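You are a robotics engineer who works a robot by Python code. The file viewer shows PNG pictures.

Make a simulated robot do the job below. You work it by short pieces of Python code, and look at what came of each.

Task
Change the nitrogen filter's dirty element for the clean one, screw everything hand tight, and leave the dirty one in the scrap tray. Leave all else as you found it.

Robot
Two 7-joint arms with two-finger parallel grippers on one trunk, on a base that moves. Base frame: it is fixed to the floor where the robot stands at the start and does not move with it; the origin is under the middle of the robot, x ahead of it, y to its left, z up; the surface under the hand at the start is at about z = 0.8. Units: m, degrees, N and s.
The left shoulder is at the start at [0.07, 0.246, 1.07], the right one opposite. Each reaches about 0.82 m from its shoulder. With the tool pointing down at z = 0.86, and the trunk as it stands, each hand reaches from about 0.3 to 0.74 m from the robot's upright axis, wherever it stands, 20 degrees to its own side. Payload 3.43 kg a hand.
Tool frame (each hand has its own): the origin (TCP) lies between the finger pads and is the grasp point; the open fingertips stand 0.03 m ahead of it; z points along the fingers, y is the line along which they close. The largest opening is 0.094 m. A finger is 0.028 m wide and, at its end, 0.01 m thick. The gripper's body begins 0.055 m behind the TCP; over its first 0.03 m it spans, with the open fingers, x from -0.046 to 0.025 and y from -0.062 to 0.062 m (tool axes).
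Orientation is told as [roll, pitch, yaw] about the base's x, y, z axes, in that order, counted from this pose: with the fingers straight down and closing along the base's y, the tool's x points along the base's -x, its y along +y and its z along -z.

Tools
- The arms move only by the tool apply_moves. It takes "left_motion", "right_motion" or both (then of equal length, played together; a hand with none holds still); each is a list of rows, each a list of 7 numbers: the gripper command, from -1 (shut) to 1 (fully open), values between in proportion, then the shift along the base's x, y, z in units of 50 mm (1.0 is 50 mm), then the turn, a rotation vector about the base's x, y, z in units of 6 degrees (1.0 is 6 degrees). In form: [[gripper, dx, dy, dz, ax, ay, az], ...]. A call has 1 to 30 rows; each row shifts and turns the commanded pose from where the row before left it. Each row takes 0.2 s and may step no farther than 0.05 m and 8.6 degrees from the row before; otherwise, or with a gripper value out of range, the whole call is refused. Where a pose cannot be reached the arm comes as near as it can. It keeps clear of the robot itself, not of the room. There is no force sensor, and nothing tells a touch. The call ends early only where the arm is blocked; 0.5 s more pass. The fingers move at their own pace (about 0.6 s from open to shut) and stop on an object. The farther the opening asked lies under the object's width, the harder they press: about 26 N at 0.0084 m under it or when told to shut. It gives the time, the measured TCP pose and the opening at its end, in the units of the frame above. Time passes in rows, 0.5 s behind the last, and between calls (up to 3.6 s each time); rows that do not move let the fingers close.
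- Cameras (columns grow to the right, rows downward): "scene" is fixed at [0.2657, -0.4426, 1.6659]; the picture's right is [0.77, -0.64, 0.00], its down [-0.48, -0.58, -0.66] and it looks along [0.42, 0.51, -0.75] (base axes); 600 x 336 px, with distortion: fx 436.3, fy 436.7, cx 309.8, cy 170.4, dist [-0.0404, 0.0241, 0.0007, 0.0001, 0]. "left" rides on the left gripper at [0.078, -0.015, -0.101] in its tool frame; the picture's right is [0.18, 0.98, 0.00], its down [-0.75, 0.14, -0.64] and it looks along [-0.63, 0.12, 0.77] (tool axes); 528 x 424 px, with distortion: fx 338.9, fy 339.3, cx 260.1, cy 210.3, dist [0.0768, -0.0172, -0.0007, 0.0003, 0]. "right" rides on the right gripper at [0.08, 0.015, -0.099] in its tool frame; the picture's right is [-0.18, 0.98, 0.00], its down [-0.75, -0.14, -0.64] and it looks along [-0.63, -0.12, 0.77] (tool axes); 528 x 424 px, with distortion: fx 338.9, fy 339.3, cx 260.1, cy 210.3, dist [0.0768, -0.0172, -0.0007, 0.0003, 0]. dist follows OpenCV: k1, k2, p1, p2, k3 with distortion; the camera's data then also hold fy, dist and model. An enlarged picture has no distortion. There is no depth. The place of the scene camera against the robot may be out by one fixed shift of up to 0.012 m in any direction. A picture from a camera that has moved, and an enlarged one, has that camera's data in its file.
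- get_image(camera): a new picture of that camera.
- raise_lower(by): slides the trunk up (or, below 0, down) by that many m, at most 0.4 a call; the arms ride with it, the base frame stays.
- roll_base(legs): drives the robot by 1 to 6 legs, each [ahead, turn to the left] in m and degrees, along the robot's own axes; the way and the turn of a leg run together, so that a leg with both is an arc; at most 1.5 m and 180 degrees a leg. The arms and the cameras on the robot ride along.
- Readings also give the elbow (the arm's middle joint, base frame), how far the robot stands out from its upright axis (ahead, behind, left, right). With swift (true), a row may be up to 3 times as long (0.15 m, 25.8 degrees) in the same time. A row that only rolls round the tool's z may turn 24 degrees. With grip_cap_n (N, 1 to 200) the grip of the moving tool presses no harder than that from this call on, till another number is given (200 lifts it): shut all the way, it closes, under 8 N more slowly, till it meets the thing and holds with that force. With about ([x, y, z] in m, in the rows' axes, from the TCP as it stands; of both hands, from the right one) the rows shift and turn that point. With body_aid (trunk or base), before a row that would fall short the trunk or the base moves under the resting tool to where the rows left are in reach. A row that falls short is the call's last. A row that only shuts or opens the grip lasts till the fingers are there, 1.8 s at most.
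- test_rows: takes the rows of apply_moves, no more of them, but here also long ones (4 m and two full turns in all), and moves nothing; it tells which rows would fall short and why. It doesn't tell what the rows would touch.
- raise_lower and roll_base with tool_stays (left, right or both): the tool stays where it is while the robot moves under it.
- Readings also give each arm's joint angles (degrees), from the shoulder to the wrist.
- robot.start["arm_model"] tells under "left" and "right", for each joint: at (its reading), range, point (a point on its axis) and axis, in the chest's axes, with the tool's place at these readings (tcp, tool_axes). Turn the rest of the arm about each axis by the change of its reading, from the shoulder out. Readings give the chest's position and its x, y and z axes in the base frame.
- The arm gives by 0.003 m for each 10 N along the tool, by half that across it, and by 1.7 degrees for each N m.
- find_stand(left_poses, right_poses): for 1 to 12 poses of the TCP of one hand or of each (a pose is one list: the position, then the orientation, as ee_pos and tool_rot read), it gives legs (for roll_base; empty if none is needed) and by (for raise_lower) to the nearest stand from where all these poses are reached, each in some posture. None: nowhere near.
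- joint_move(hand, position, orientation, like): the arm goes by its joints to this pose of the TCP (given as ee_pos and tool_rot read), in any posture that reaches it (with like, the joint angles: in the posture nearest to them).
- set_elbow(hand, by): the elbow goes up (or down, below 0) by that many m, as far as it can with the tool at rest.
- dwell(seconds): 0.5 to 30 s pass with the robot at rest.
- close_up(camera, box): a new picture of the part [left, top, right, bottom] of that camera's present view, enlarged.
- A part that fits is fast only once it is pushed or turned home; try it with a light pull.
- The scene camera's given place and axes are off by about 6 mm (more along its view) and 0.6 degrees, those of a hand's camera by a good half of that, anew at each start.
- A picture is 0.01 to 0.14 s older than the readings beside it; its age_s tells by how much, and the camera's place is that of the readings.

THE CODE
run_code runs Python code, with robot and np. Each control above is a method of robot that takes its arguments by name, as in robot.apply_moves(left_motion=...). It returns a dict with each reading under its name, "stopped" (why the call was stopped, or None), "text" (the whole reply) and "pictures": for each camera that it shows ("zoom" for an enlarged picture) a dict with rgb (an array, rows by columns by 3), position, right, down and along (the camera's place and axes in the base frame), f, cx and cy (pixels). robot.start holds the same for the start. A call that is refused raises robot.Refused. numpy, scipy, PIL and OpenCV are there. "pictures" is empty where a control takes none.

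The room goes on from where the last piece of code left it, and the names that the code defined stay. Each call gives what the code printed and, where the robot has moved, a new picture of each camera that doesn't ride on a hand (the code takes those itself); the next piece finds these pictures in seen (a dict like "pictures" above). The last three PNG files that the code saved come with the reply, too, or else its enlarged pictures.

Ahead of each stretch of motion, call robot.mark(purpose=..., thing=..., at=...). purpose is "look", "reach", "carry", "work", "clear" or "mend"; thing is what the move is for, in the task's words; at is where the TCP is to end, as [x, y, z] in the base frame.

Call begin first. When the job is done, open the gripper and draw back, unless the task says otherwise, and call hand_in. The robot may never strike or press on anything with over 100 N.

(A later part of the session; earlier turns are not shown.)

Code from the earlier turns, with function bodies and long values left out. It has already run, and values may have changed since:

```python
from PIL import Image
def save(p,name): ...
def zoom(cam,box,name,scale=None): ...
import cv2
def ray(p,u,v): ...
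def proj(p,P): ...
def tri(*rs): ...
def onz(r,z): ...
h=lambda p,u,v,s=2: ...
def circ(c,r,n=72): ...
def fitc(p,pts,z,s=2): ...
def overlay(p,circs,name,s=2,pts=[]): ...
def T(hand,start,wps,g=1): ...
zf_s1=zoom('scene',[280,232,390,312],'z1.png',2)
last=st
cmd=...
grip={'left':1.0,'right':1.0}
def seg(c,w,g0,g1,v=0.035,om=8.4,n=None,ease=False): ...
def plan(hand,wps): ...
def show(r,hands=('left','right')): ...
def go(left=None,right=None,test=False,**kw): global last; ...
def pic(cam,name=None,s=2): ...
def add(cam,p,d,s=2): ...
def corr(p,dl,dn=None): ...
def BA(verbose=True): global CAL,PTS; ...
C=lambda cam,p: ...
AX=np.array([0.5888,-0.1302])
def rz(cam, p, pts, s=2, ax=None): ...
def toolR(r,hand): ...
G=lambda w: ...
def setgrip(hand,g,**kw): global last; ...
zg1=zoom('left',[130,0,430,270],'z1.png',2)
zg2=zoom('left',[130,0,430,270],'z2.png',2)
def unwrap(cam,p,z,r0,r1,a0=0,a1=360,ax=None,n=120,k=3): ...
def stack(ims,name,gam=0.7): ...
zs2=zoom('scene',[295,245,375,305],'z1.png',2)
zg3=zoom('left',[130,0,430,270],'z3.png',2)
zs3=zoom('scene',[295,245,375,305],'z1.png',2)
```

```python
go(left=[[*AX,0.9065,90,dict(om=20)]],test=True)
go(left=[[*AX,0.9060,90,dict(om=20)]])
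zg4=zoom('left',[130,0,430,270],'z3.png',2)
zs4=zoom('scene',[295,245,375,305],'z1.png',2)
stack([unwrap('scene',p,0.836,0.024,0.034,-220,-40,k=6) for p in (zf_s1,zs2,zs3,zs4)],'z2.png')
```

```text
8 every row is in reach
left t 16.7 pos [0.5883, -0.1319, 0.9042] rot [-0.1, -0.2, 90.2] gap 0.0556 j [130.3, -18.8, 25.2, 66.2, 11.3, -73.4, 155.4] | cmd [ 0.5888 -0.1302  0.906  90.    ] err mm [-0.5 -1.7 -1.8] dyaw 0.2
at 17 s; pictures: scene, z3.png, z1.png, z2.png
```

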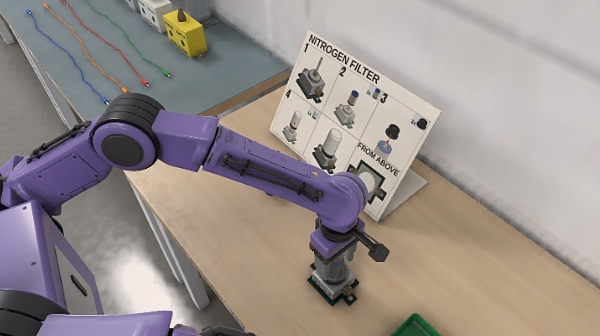

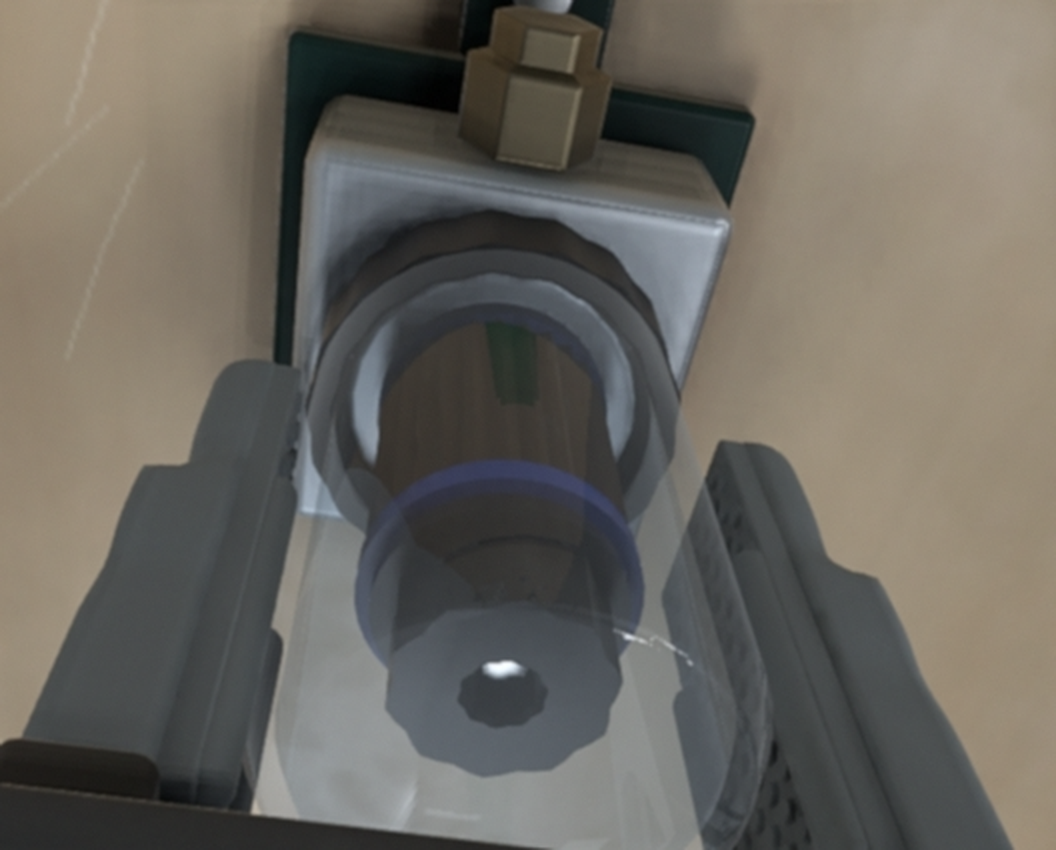

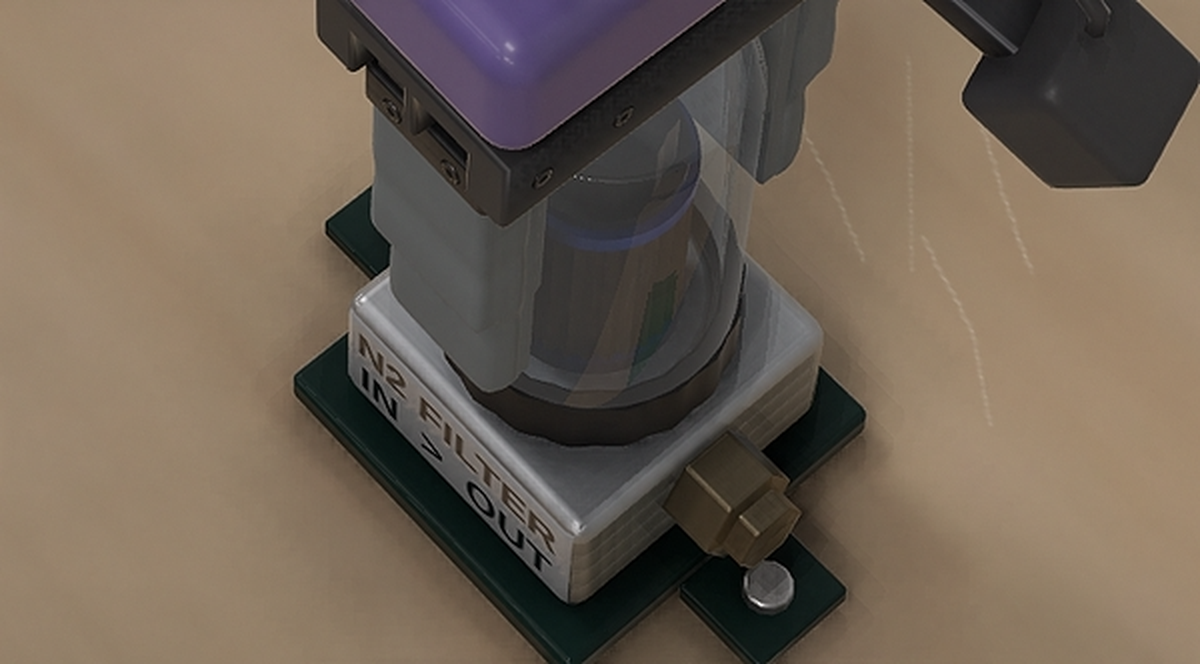

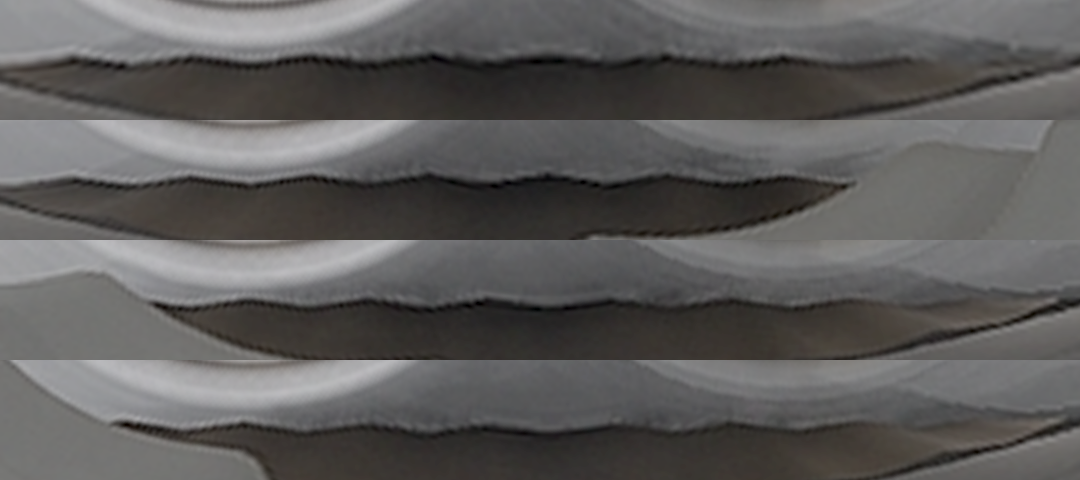

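```python
robot.mark(purpose='work',thing='filter bowl',at=[*AX,0.906])
go(left=[[*AX,0.9042,90,dict(n=1,g=G(0.070))],[*AX,0.9042,90,dict(n=1)],[*AX,0.9042,-240,dict(om=23.8)]])
setgrip('left',-1)
zg5=zoom('left',[130,0,430,270],'z1.png',2)
go(left=[[*AX,0.9070,-130,dict(om=22)]])
zg6=zoom('left',[130,0,430,270],'z2.png',2)
def capy(p):
    a=np.asarray(p['rgb']).astype(float); b=(a[...,2]-a[...,0])[:,244:256].mean(1); b=cv2.GaussianBlur(b[:,None],(1,5),1)[:,0]
    i0=180; seg_=b[i0:260]; k=int(np.argmax(seg_)); lo=seg_[max(k-14,0)]; th=(seg_[k]+lo)/2
    j=k
    while seg_[j]>th: j-=1
    return round(2*(i0+j+(th-seg_[j])/(seg_[j+1]-seg_[j])),1)
print([capy(p) for p in (zg1,zg2,zg3,zg4,zg5,zg6)])
```

```text
left t 20.5 pos [0.5889, -0.1302, 0.9048] rot [-0.2, 0.0, 119.8] gap 0.0694 j [94.3, 5.9, 88.1, 66.2, -50.0, -110.1, -134.0] | cmd [ 5.888e-01 -1.302e-01  9.042e-01 -2.400e+02] err mm [0.1 0.  0.6] dyaw -0.2
left t 21.4 pos [0.5892, -0.1302, 0.9045] rot [-0.2, 0.0, 119.8] gap 0.0556 j [94.3, 5.9, 88.0, 66.1, -50.0, -110.0, -134.1] | cmd [ 5.888e-01 -1.302e-01  9.042e-01 -2.400e+02] err mm [0.4 0.  0.3] dyaw -0.2
left t 23.0 pos [0.5887, -0.1298, 0.9054] rot [-0.1, 0.0, -129.9] gap 0.0556 j [106.5, 3.5, 69.2, 66.3, -37.9, -95.2, -33.3] | cmd [   0.5888   -0.1302    0.907  -130.    ] err mm [-0.1  0.4 -1.6] dyaw 0.1
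[np.float64(466.9), np.float64(465.8), np.float64(462.6), np.float64(458.7), np.float64(457.3), np.float64(454.5)]
at 23 s; pictures: scene, z1.png, z2.png
```

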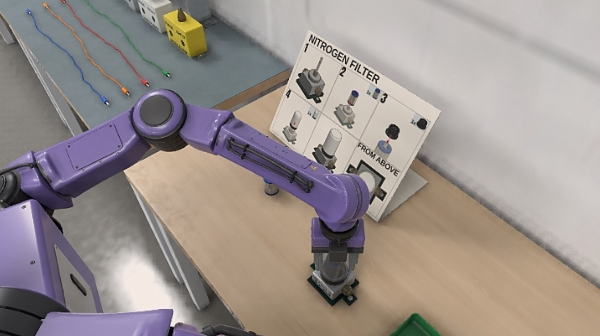

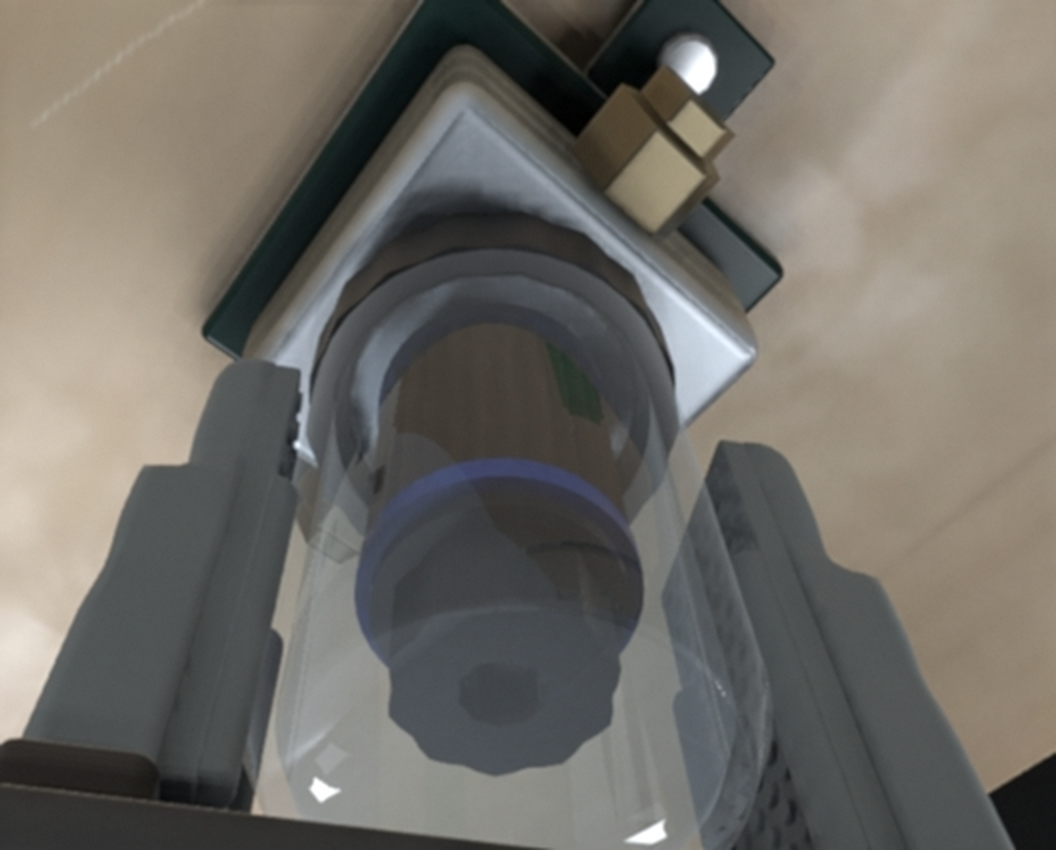

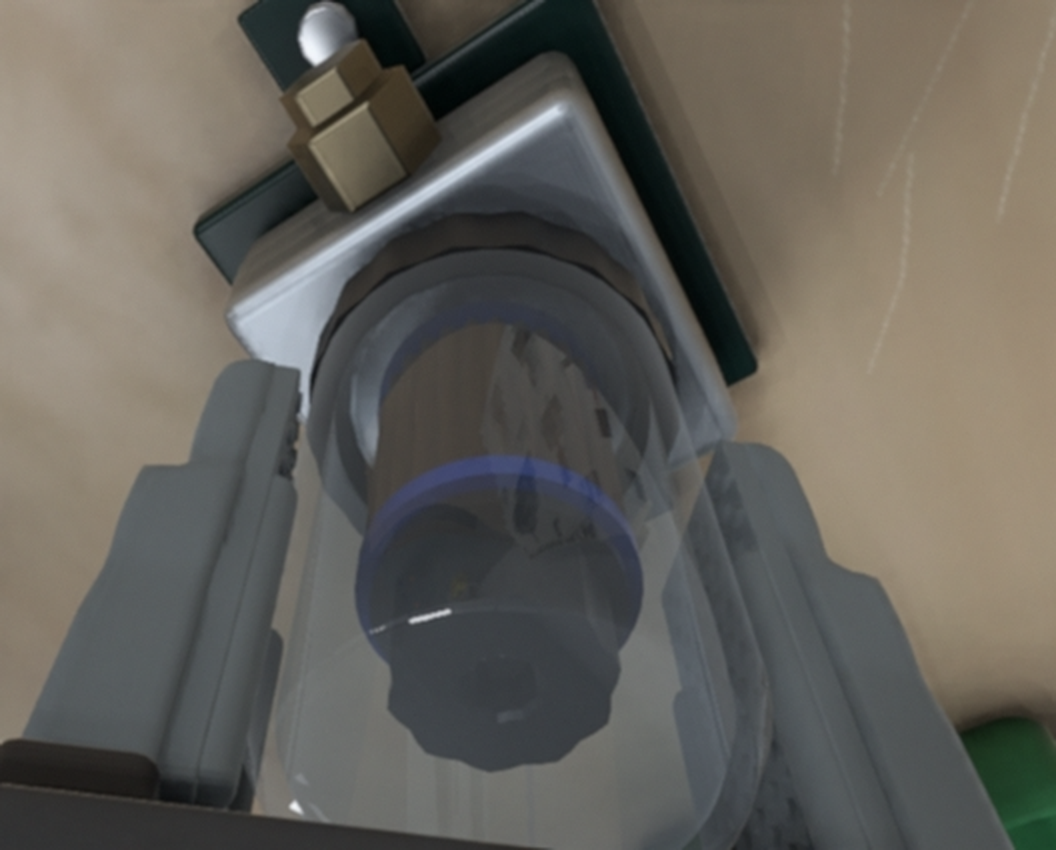

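```python
go(left=[[*AX,0.9078,-20,dict(om=22)]])
zg7=zoom('left',[130,0,430,270],'z1.png',2)
print(capy(zg7))
if capy(zg7)>449.5:
    go(left=[[*AX,0.9086,90,dict(om=22)]])
    zg8=zoom('left',[130,0,430,270],'z2.png',2)
    print(capy(zg8))
```

```text
left t 24.5 pos [0.5883, -0.1294, 0.9045] rot [-0.1, 0.0, -19.6] gap 0.0556 j [120.7, -5.1, 46.6, 66.6, -16.7, -80.7, 62.5] | cmd [  0.5888  -0.1302   0.9078 -20.    ] err mm [-0.5  0.8 -3.3] dyaw 0.4
451.9
left t 26.1 pos [0.5893, -0.1299, 0.9057] rot [0.0, 0.0, 90.2] gap 0.0556 j [130.3, -18.0, 26.1, 66.4, 10.2, -73.5, 155.9] | cmd [ 0.5888 -0.1302  0.9086 90.    ] err mm [ 0.5  0.3 -2.9] dyaw 0.2
449.5
at 26 s; pictures: scene, z1.png, z2.png
```

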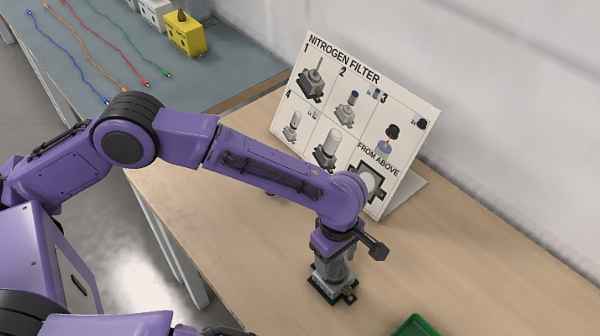

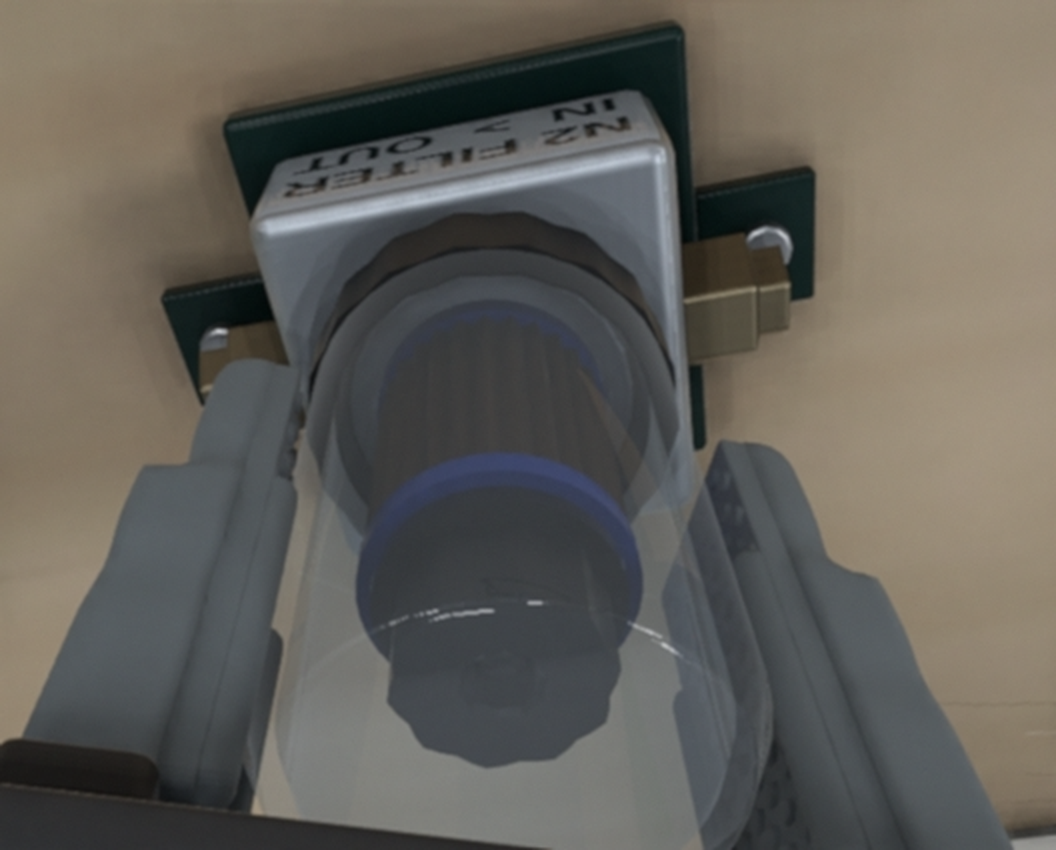

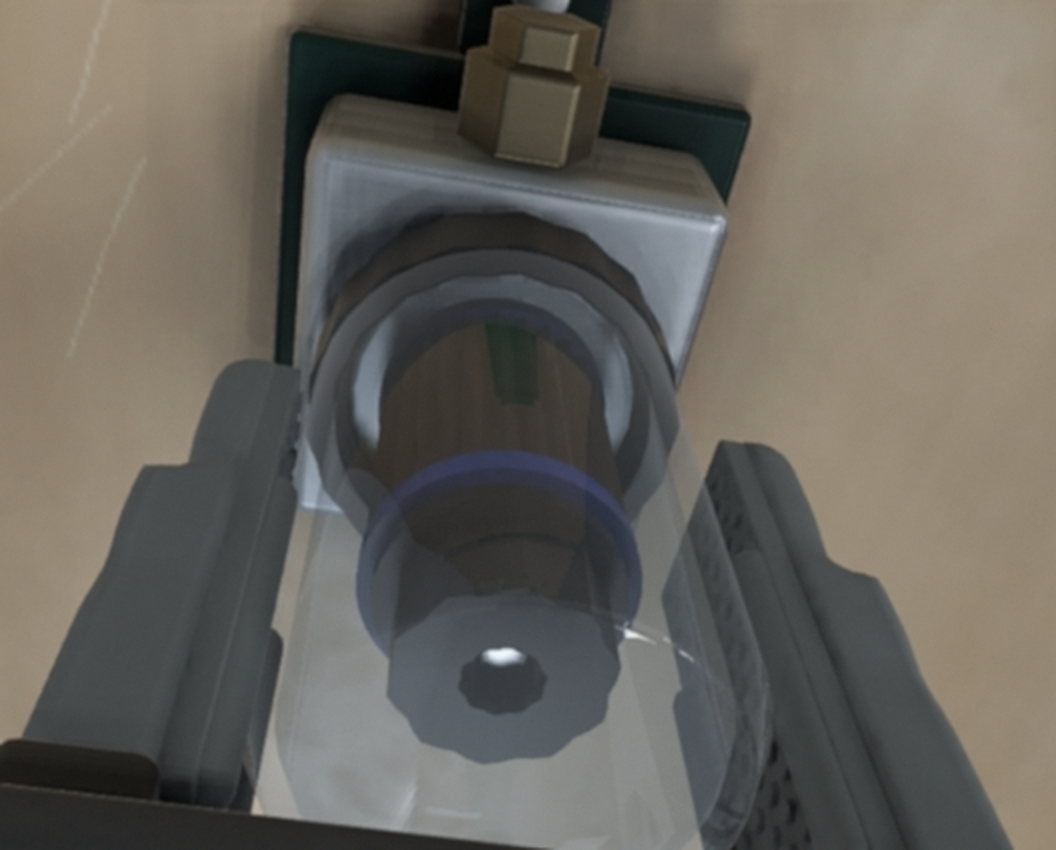

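```python
robot.mark(purpose='work',thing='filter bowl',at=[*AX,0.909])
go(left=[[*AX,0.9060,90,dict(n=1,g=G(0.070))],[*AX,0.9060,90,dict(n=1)],[*AX,0.9060,-240,dict(om=23.8)]])
setgrip('left',-1)
zg9=zoom('left',[130,0,430,270],'z1.png',2); y0=capy(zg9); print(y0)
for k,yaw in enumerate((-150,-70,10,90)):
    go(left=[[*AX,0.9060+0.0022+0.0021*(yaw+240)/360,yaw,dict(om=22.6)]])
    zg=zoom('left',[130,0,430,270],'z2.png',2); y=capy(zg); ex=y0-8.1*(yaw+240)/330; print(y,ex)
    if y<ex-3: break
```

```text
left t 29.9 pos [0.5897, -0.131, 0.9062] rot [0.1, -0.1, 119.9] gap 0.0697 j [93.7, 5.9, 89.1, 66.0, -50.3, -110.9, -133.7] | cmd [ 5.888e-01 -1.302e-01  9.060e-01 -2.400e+02] err mm [ 0.9 -0.8  0.2] dyaw -0.1
left t 30.9 pos [0.5896, -0.1312, 0.9061] rot [0.1, -0.1, 119.9] gap 0.0553 j [93.7, 5.9, 89.0, 66.0, -50.3, -110.8, -133.8] | cmd [ 5.888e-01 -1.302e-01  9.060e-01 -2.400e+02] err mm [ 0.8 -1.   0.1] dyaw -0.1
448.9
left t 32.3 pos [0.5892, -0.1308, 0.9073] rot [0.1, 0.0, -149.9] gap 0.0553 j [104.6, 4.6, 73.3, 66.6, -40.3, -98.4, -51.1] | cmd [ 5.888e-01 -1.302e-01  9.087e-01 -1.500e+02] err mm [ 0.4 -0.6 -1.4] dyaw 0.1
446.6 446.6909090909091
left t 33.7 pos [0.5892, -0.1297, 0.9076] rot [0.1, 0.0, -69.5] gap 0.0553 j [115.0, -0.5, 56.7, 66.5, -27.0, -87.0, 19.7] | cmd [  0.5888  -0.1302   0.9092 -70.    ] err mm [ 0.4  0.5 -1.6] dyaw 0.5
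444.7 444.7272727272727
left t 35.1 pos [0.5876, -0.1302, 0.9077] rot [0.1, -0.1, 10.0] gap 0.0553 j [124.1, -8.5, 40.7, 66.3, -9.2, -78.5, 87.6] | cmd [ 0.5888 -0.1302  0.9097 10.    ] err mm [-1.2  0.  -2. ] dyaw 0.0
443.2 442.76363636363635
left t 36.4 pos [0.589, -0.132, 0.9078] rot [0.1, 0.1, 89.9] gap 0.0553 j [130.3, -18.2, 25.9, 66.1, 11.0, -73.9, 155.3] | cmd [ 0.5888 -0.1302  0.9101 90.    ] err mm [ 0.2 -1.8 -2.3] dyaw -0.1
441.2 440.79999999999995
at 36 s; pictures: scene, z1.png, z2.png
```

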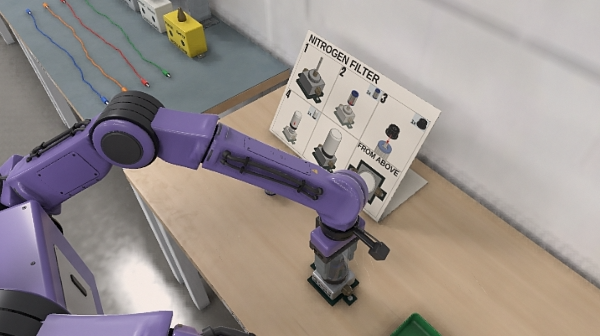

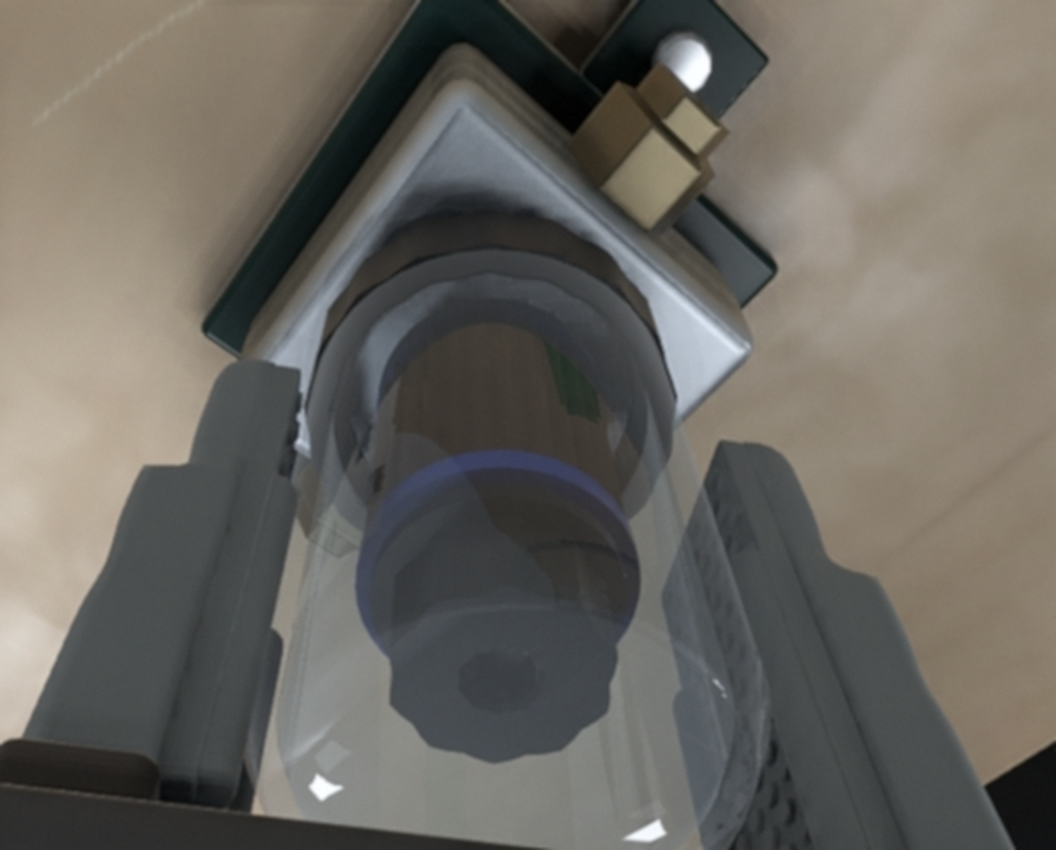

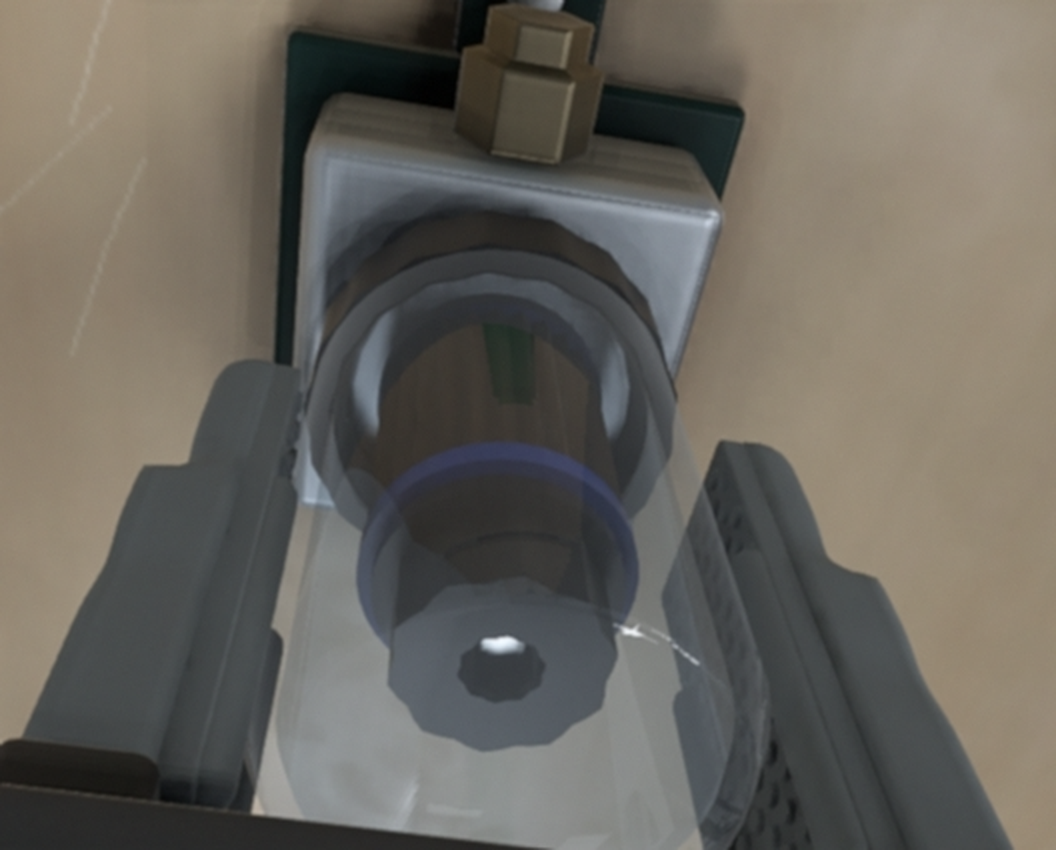

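```python
robot.mark(purpose='work',thing='filter bowl',at=[*AX,0.911])
zb=0.9080
go(left=[[*AX,zb,90,dict(n=1,g=G(0.070))],[*AX,zb,90,dict(n=1)],[*AX,zb,-240,dict(om=23.8)]])
setgrip('left',-1)
zg10=zoom('left',[130,0,430,270],'z1.png',2); y0=capy(zg10); print(y0)
for k,yaw in enumerate((-170,-100,-40,25,90)):
    go(left=[[*AX,zb+0.0022+0.0021*(yaw+240)/360,yaw,dict(om=23.5)]])
    zg=zoom('left',[130,0,430,270],'z2.png',2); y=capy(zg); ex=y0-7.5*(yaw+240)/330; print(y,ex)
    if y<ex-3: break
```

```text
left t 40.1 pos [0.5892, -0.1321, 0.9083] rot [-0.1, -0.2, 119.9] gap 0.0706 j [93.7, 5.7, 89.8, 65.8, -50.2, -112.1, -133.1] | cmd [ 5.888e-01 -1.302e-01  9.080e-01 -2.400e+02] err mm [ 0.4 -1.9  0.3] dyaw -0.1
left t 41.1 pos [0.5894, -0.1319, 0.9081] rot [-0.1, -0.2, 119.9] gap 0.0556 j [93.7, 5.7, 89.7, 65.7, -50.2, -112.0, -133.1] | cmd [ 5.888e-01 -1.302e-01  9.080e-01 -2.400e+02] err mm [ 0.6 -1.7  0.1] dyaw -0.1
440.1
left t 42.3 pos [0.5893, -0.1295, 0.9094] rot [0.0, -0.2, -169.8] gap 0.0556 j [102.2, 4.8, 76.9, 65.8, -42.2, -101.7, -69.3] | cmd [ 5.888e-01 -1.302e-01  9.106e-01 -1.700e+02] err mm [ 0.5  0.7 -1.2] dyaw 0.2
438.5 438.50909090909096
left t 44.4 pos [0.5892, -0.1308, 0.913] rot [-0.2, 0.2, -100.1] gap 0.0556 j [110.9, 1.8, 63.7, 66.1, -32.4, -92.4, -6.5] | cmd [   0.5888   -0.1302    0.911  -100.    ] err mm [ 0.4 -0.6  2. ] dyaw -0.1
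422.0 436.91818181818184
at 44 s; pictures: scene, z1.png, z2.png
```

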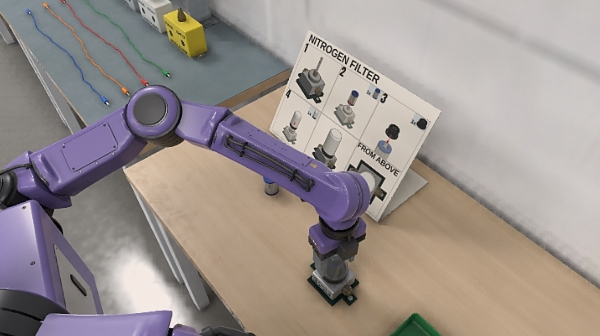

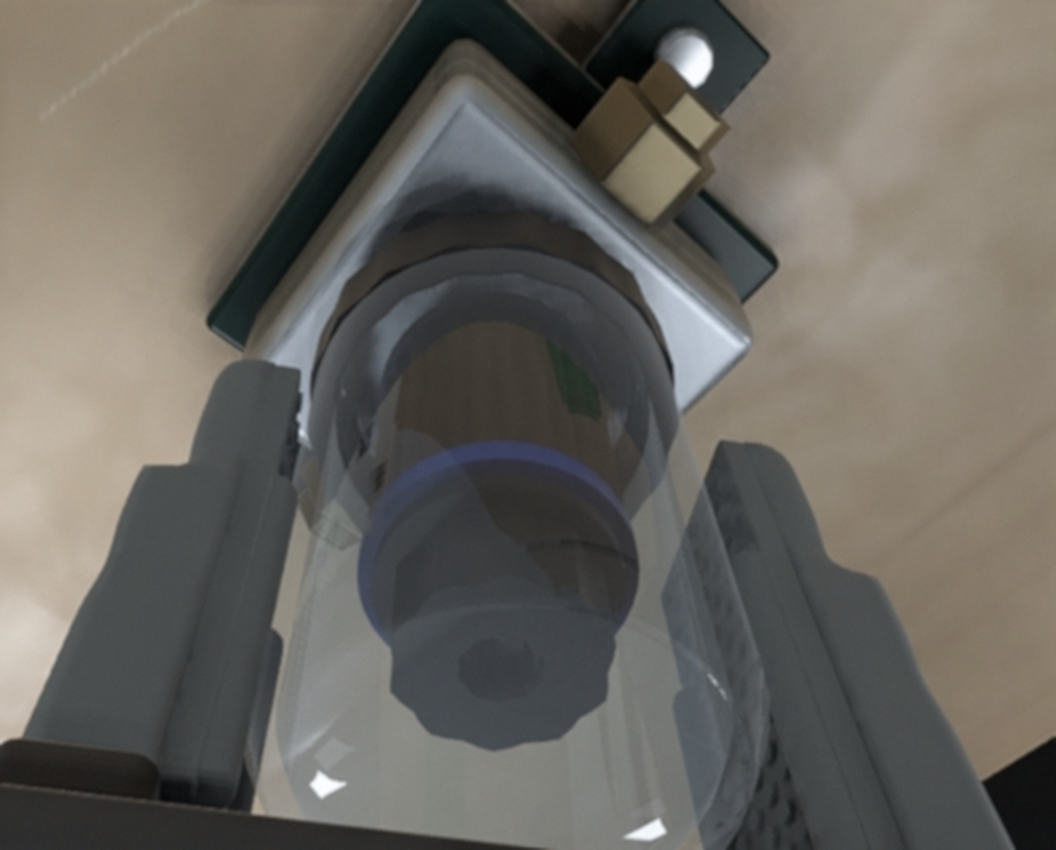

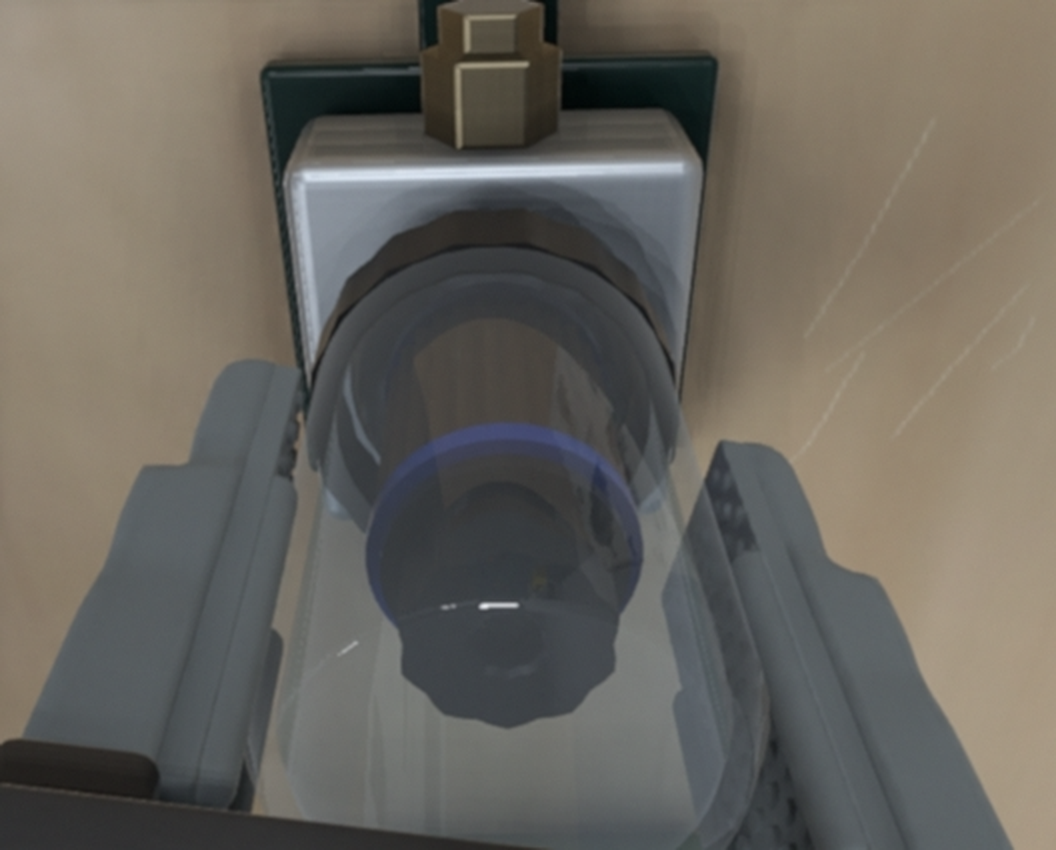

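```python
BW=np.array([0.53,0.05])
robot.mark(purpose='carry',thing='filter bowl',at=[*BW,0.863])
Lw=[[*AX,0.93,-100,dict(n=2)],[*AX,1.0,-100,dict(n=3)],[0.582,-0.11,1.012,-100,dict(n=1)],[0.536,0.03,0.99,-100,dict(n=4)],[*BW,0.95,-100,dict(n=2)],[*BW,0.885,-100,dict(n=2)],[*BW,0.872,-100,dict(n=1)]]
Rw=[[0.407,-0.4417,1.0728,cmd['right'][3],dict(n=4)],[0.55,-0.22,1.02,-95,dict(n=11)]]
go(left=Lw,right=Rw,test=True)
go(left=Lw,right=Rw)
pic('left','l.png'); r2=pic('right','r.png')
```

```text
15 right hand would fall short: row 14 (row 14: the arm would meet the robot's body; short by 0.012 m and 4.0 degrees; the last pose is in reach with the trunk moved by -0.05 m; with body_aid the robot looks for a place from which the rows are in reach)
left t 48.3 pos [0.5287, 0.0495, 0.8866] rot [-0.2, 0.2, -100.1] gap 0.0556 j [119.6, 38.5, 57.9, 110.3, -47.5, -84.8, -3.0] | cmd [ 5.30e-01  5.00e-02  8.72e-01 -1.00e+02] err mm [-1.3 -0.5 14.6] dyaw -0.1
right t 48.3 pos [0.5278, -0.2505, 1.0275] rot [-0.2, 0.0, -83.3] gap 0.0937 j [159.4, -18.4, -1.2, 91.9, 42.0, -80.6, 94.2] | cmd [  0.55  -0.22   1.02 -95.  ] err mm [-22.2 -30.5   7.5] dyaw 11.7
at 48 s; pictures: scene, l.png, r.png
```

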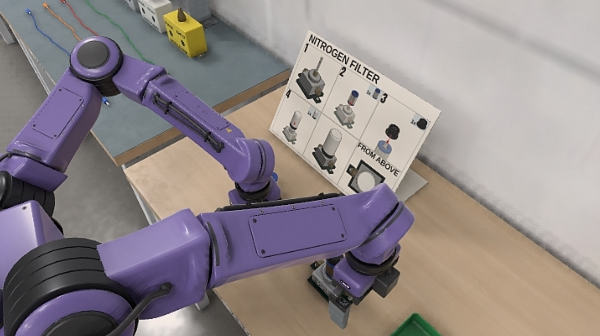

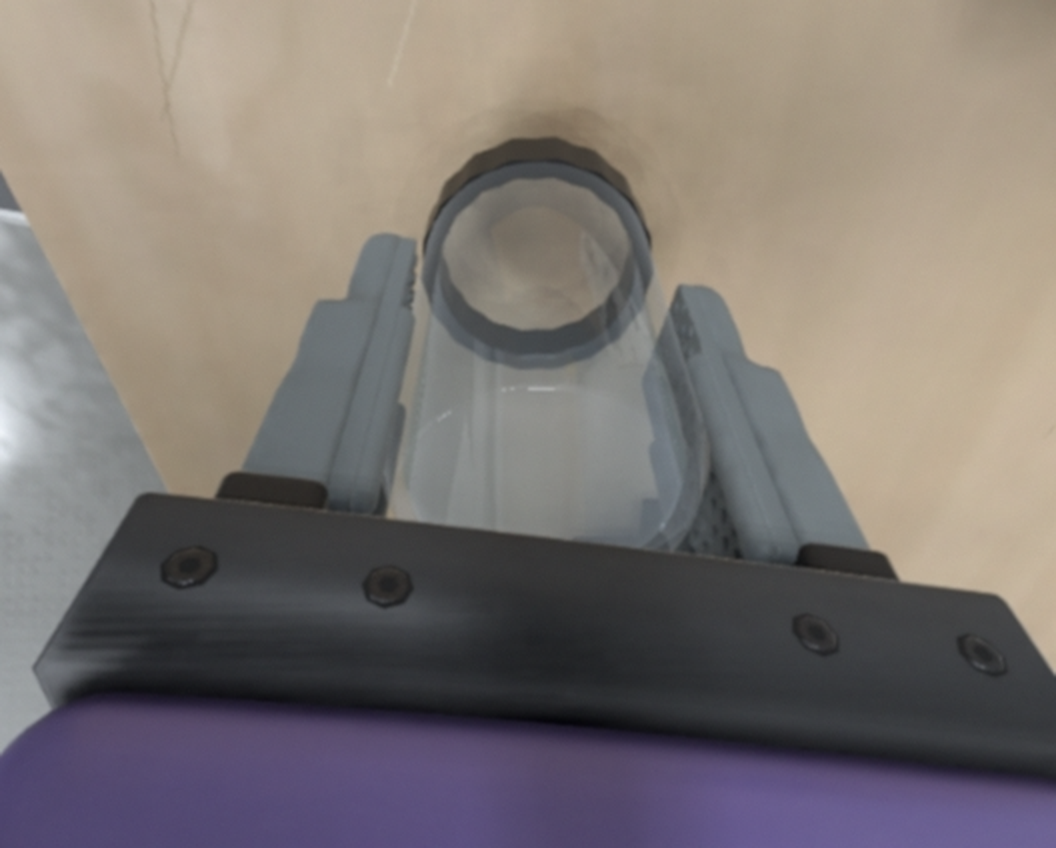

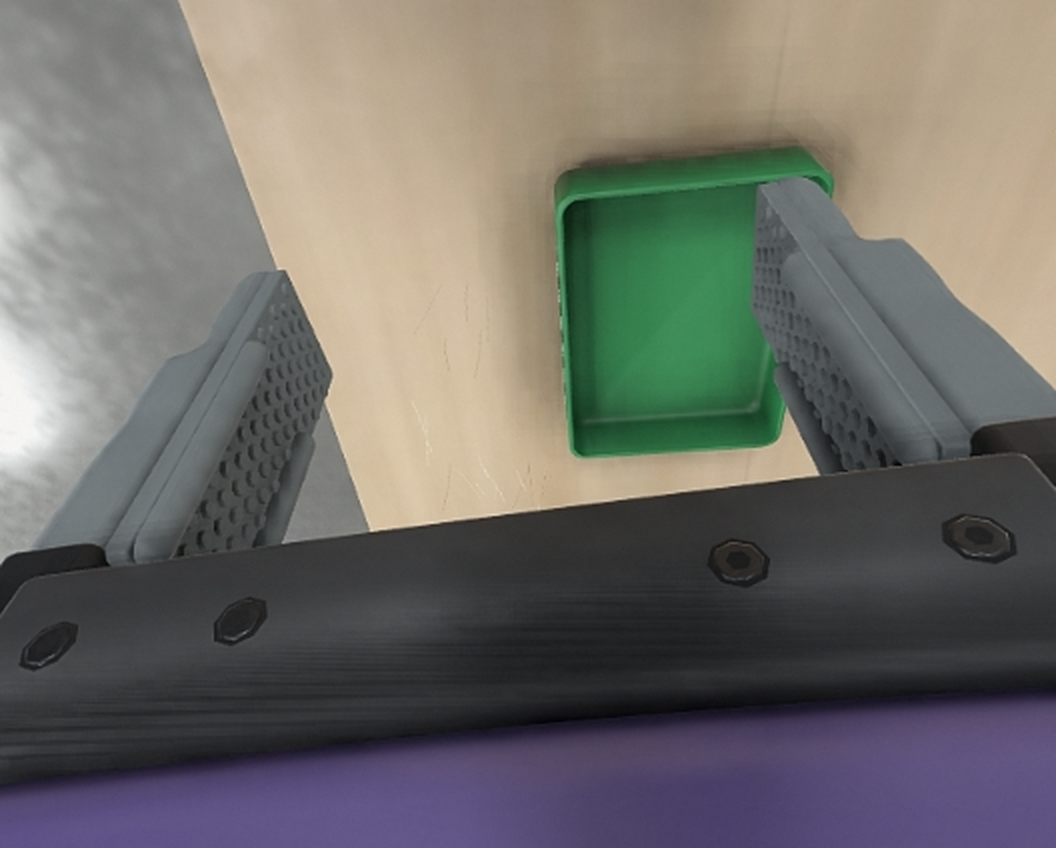

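```python
print(last['text'])
cmd['left'][2]=0.885
cmd['right']=np.array([*last['right_ee_pos'],last['right_tool_rot'][2]])
for yw in (-83,-100,-120,-140,-160):
    print(yw,end=' '); go(right=[[*AX,0.97,yw],[*AX,0.93,yw]],test=True)
```

```text
t: 48.3
left_ee_pos: [0.5287, 0.0495, 0.8866]
left_tool_rot: [-0.2, 0.2, -100.1]
left_finger_gap: 0.0556
left_joint angles: [119.6, 38.5, 57.9, 110.3, -47.5, -84.8, -3.0]
left_elbow: [0.4065, 0.3444, 1.1756]
right_ee_pos: [0.5278, -0.2505, 1.0275]
right_tool_rot: [-0.2, 0.0, -83.3]
right_finger_gap: 0.0937
right_joint angles: [159.4, -18.4, -1.2, 91.9, 42.0, -80.6, 94.2]
right_elbow: [0.2121, -0.1925, 1.3166]
right hand out of reach, approached as far as the arm can: row 14 (row 14: the arm would meet the robot's body; short by 0.012 m and 4.0 degrees)
left joints allow a turn about the tool's z of: [210.0, -240.0]
right joints allow a turn about the tool's z of: [0.0, -360.0]
trunk travel left (down, up): [-0.65, 0.19]
robot x, y, heading: [0.0516, -0.0037, -10.3]
stands out: [0.579, 0.272, 0.482, 0.315]
chest position: [0.0509, -0.0038, 1.0707]
chest axes: [[0.9841, -0.1776, -0.0001], [0.1776, 0.9841, -0.0001], [0.0001, 0.0001, 1.0]]
-83 7 every row is in reach
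-100 7 every row is in reach
-120 7 every row is in reach
-140 9 right hand would fall short: row 7 (row 7: the arm would meet the robot's body; short by 0.007 m and 3.0 degrees; another posture of the arm reaches the last pose; with body_aid the robot looks for a place from which the rows are in reach)
-160 12 right hand would fall short: row 8, 9, 10 (row 8: the arm would meet the robot's body; short by 0.006 m and 3.0 degrees; another posture of the arm reaches the last pose; with body_aid the robot looks for a place from which the rows are in reach)
at 48 s; pictures: scene
```

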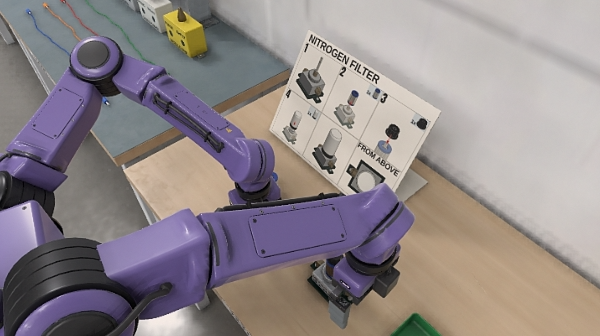

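```python
robot.mark(purpose='carry',thing='filter bowl',at=[*BW,0.861])
Lw=[[*BW,0.868,-100,dict(n=2)],[*BW,0.8605,-100,dict(n=3)]]
Rw=[[*AX,0.99,-120]]
go(left=Lw,right=Rw,test=True)
```

```text
5 every row is in reach
at 48 s; pictures: scene
```

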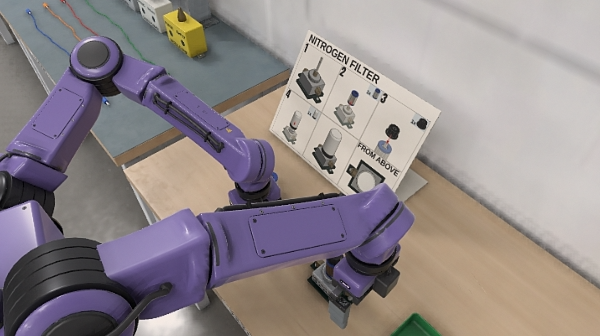

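```python
go(left=Lw,right=[[*AX,0.99,-120,dict(g=G(0.06))]])
zbw=zoom('left',[130,0,430,270],'z1.png',2); zr3=zoom('right',[130,0,430,270],'z2.png',2)
```

```text
left t 50.5 pos [0.5292, 0.0494, 0.8616] rot [0.0, 0.2, -100.2] gap 0.0556 j [116.1, 38.5, 58.1, 109.9, -51.3, -83.0, -3.0] | cmd [ 5.300e-01  5.000e-02  8.605e-01 -1.000e+02] err mm [-0.8 -0.6  1.1] dyaw -0.2
right t 50.5 pos [0.5889, -0.1291, 0.991] rot [-0.2, -0.1, -120.1] gap 0.0597 j [142.9, -15.0, 19.6, 71.4, 23.2, -81.8, 157.9] | cmd [   0.5888   -0.1302    0.99   -120.    ] err mm [0.1 1.1 1. ] dyaw -0.1
at 51 s; pictures: scene, z1.png, z2.png
```

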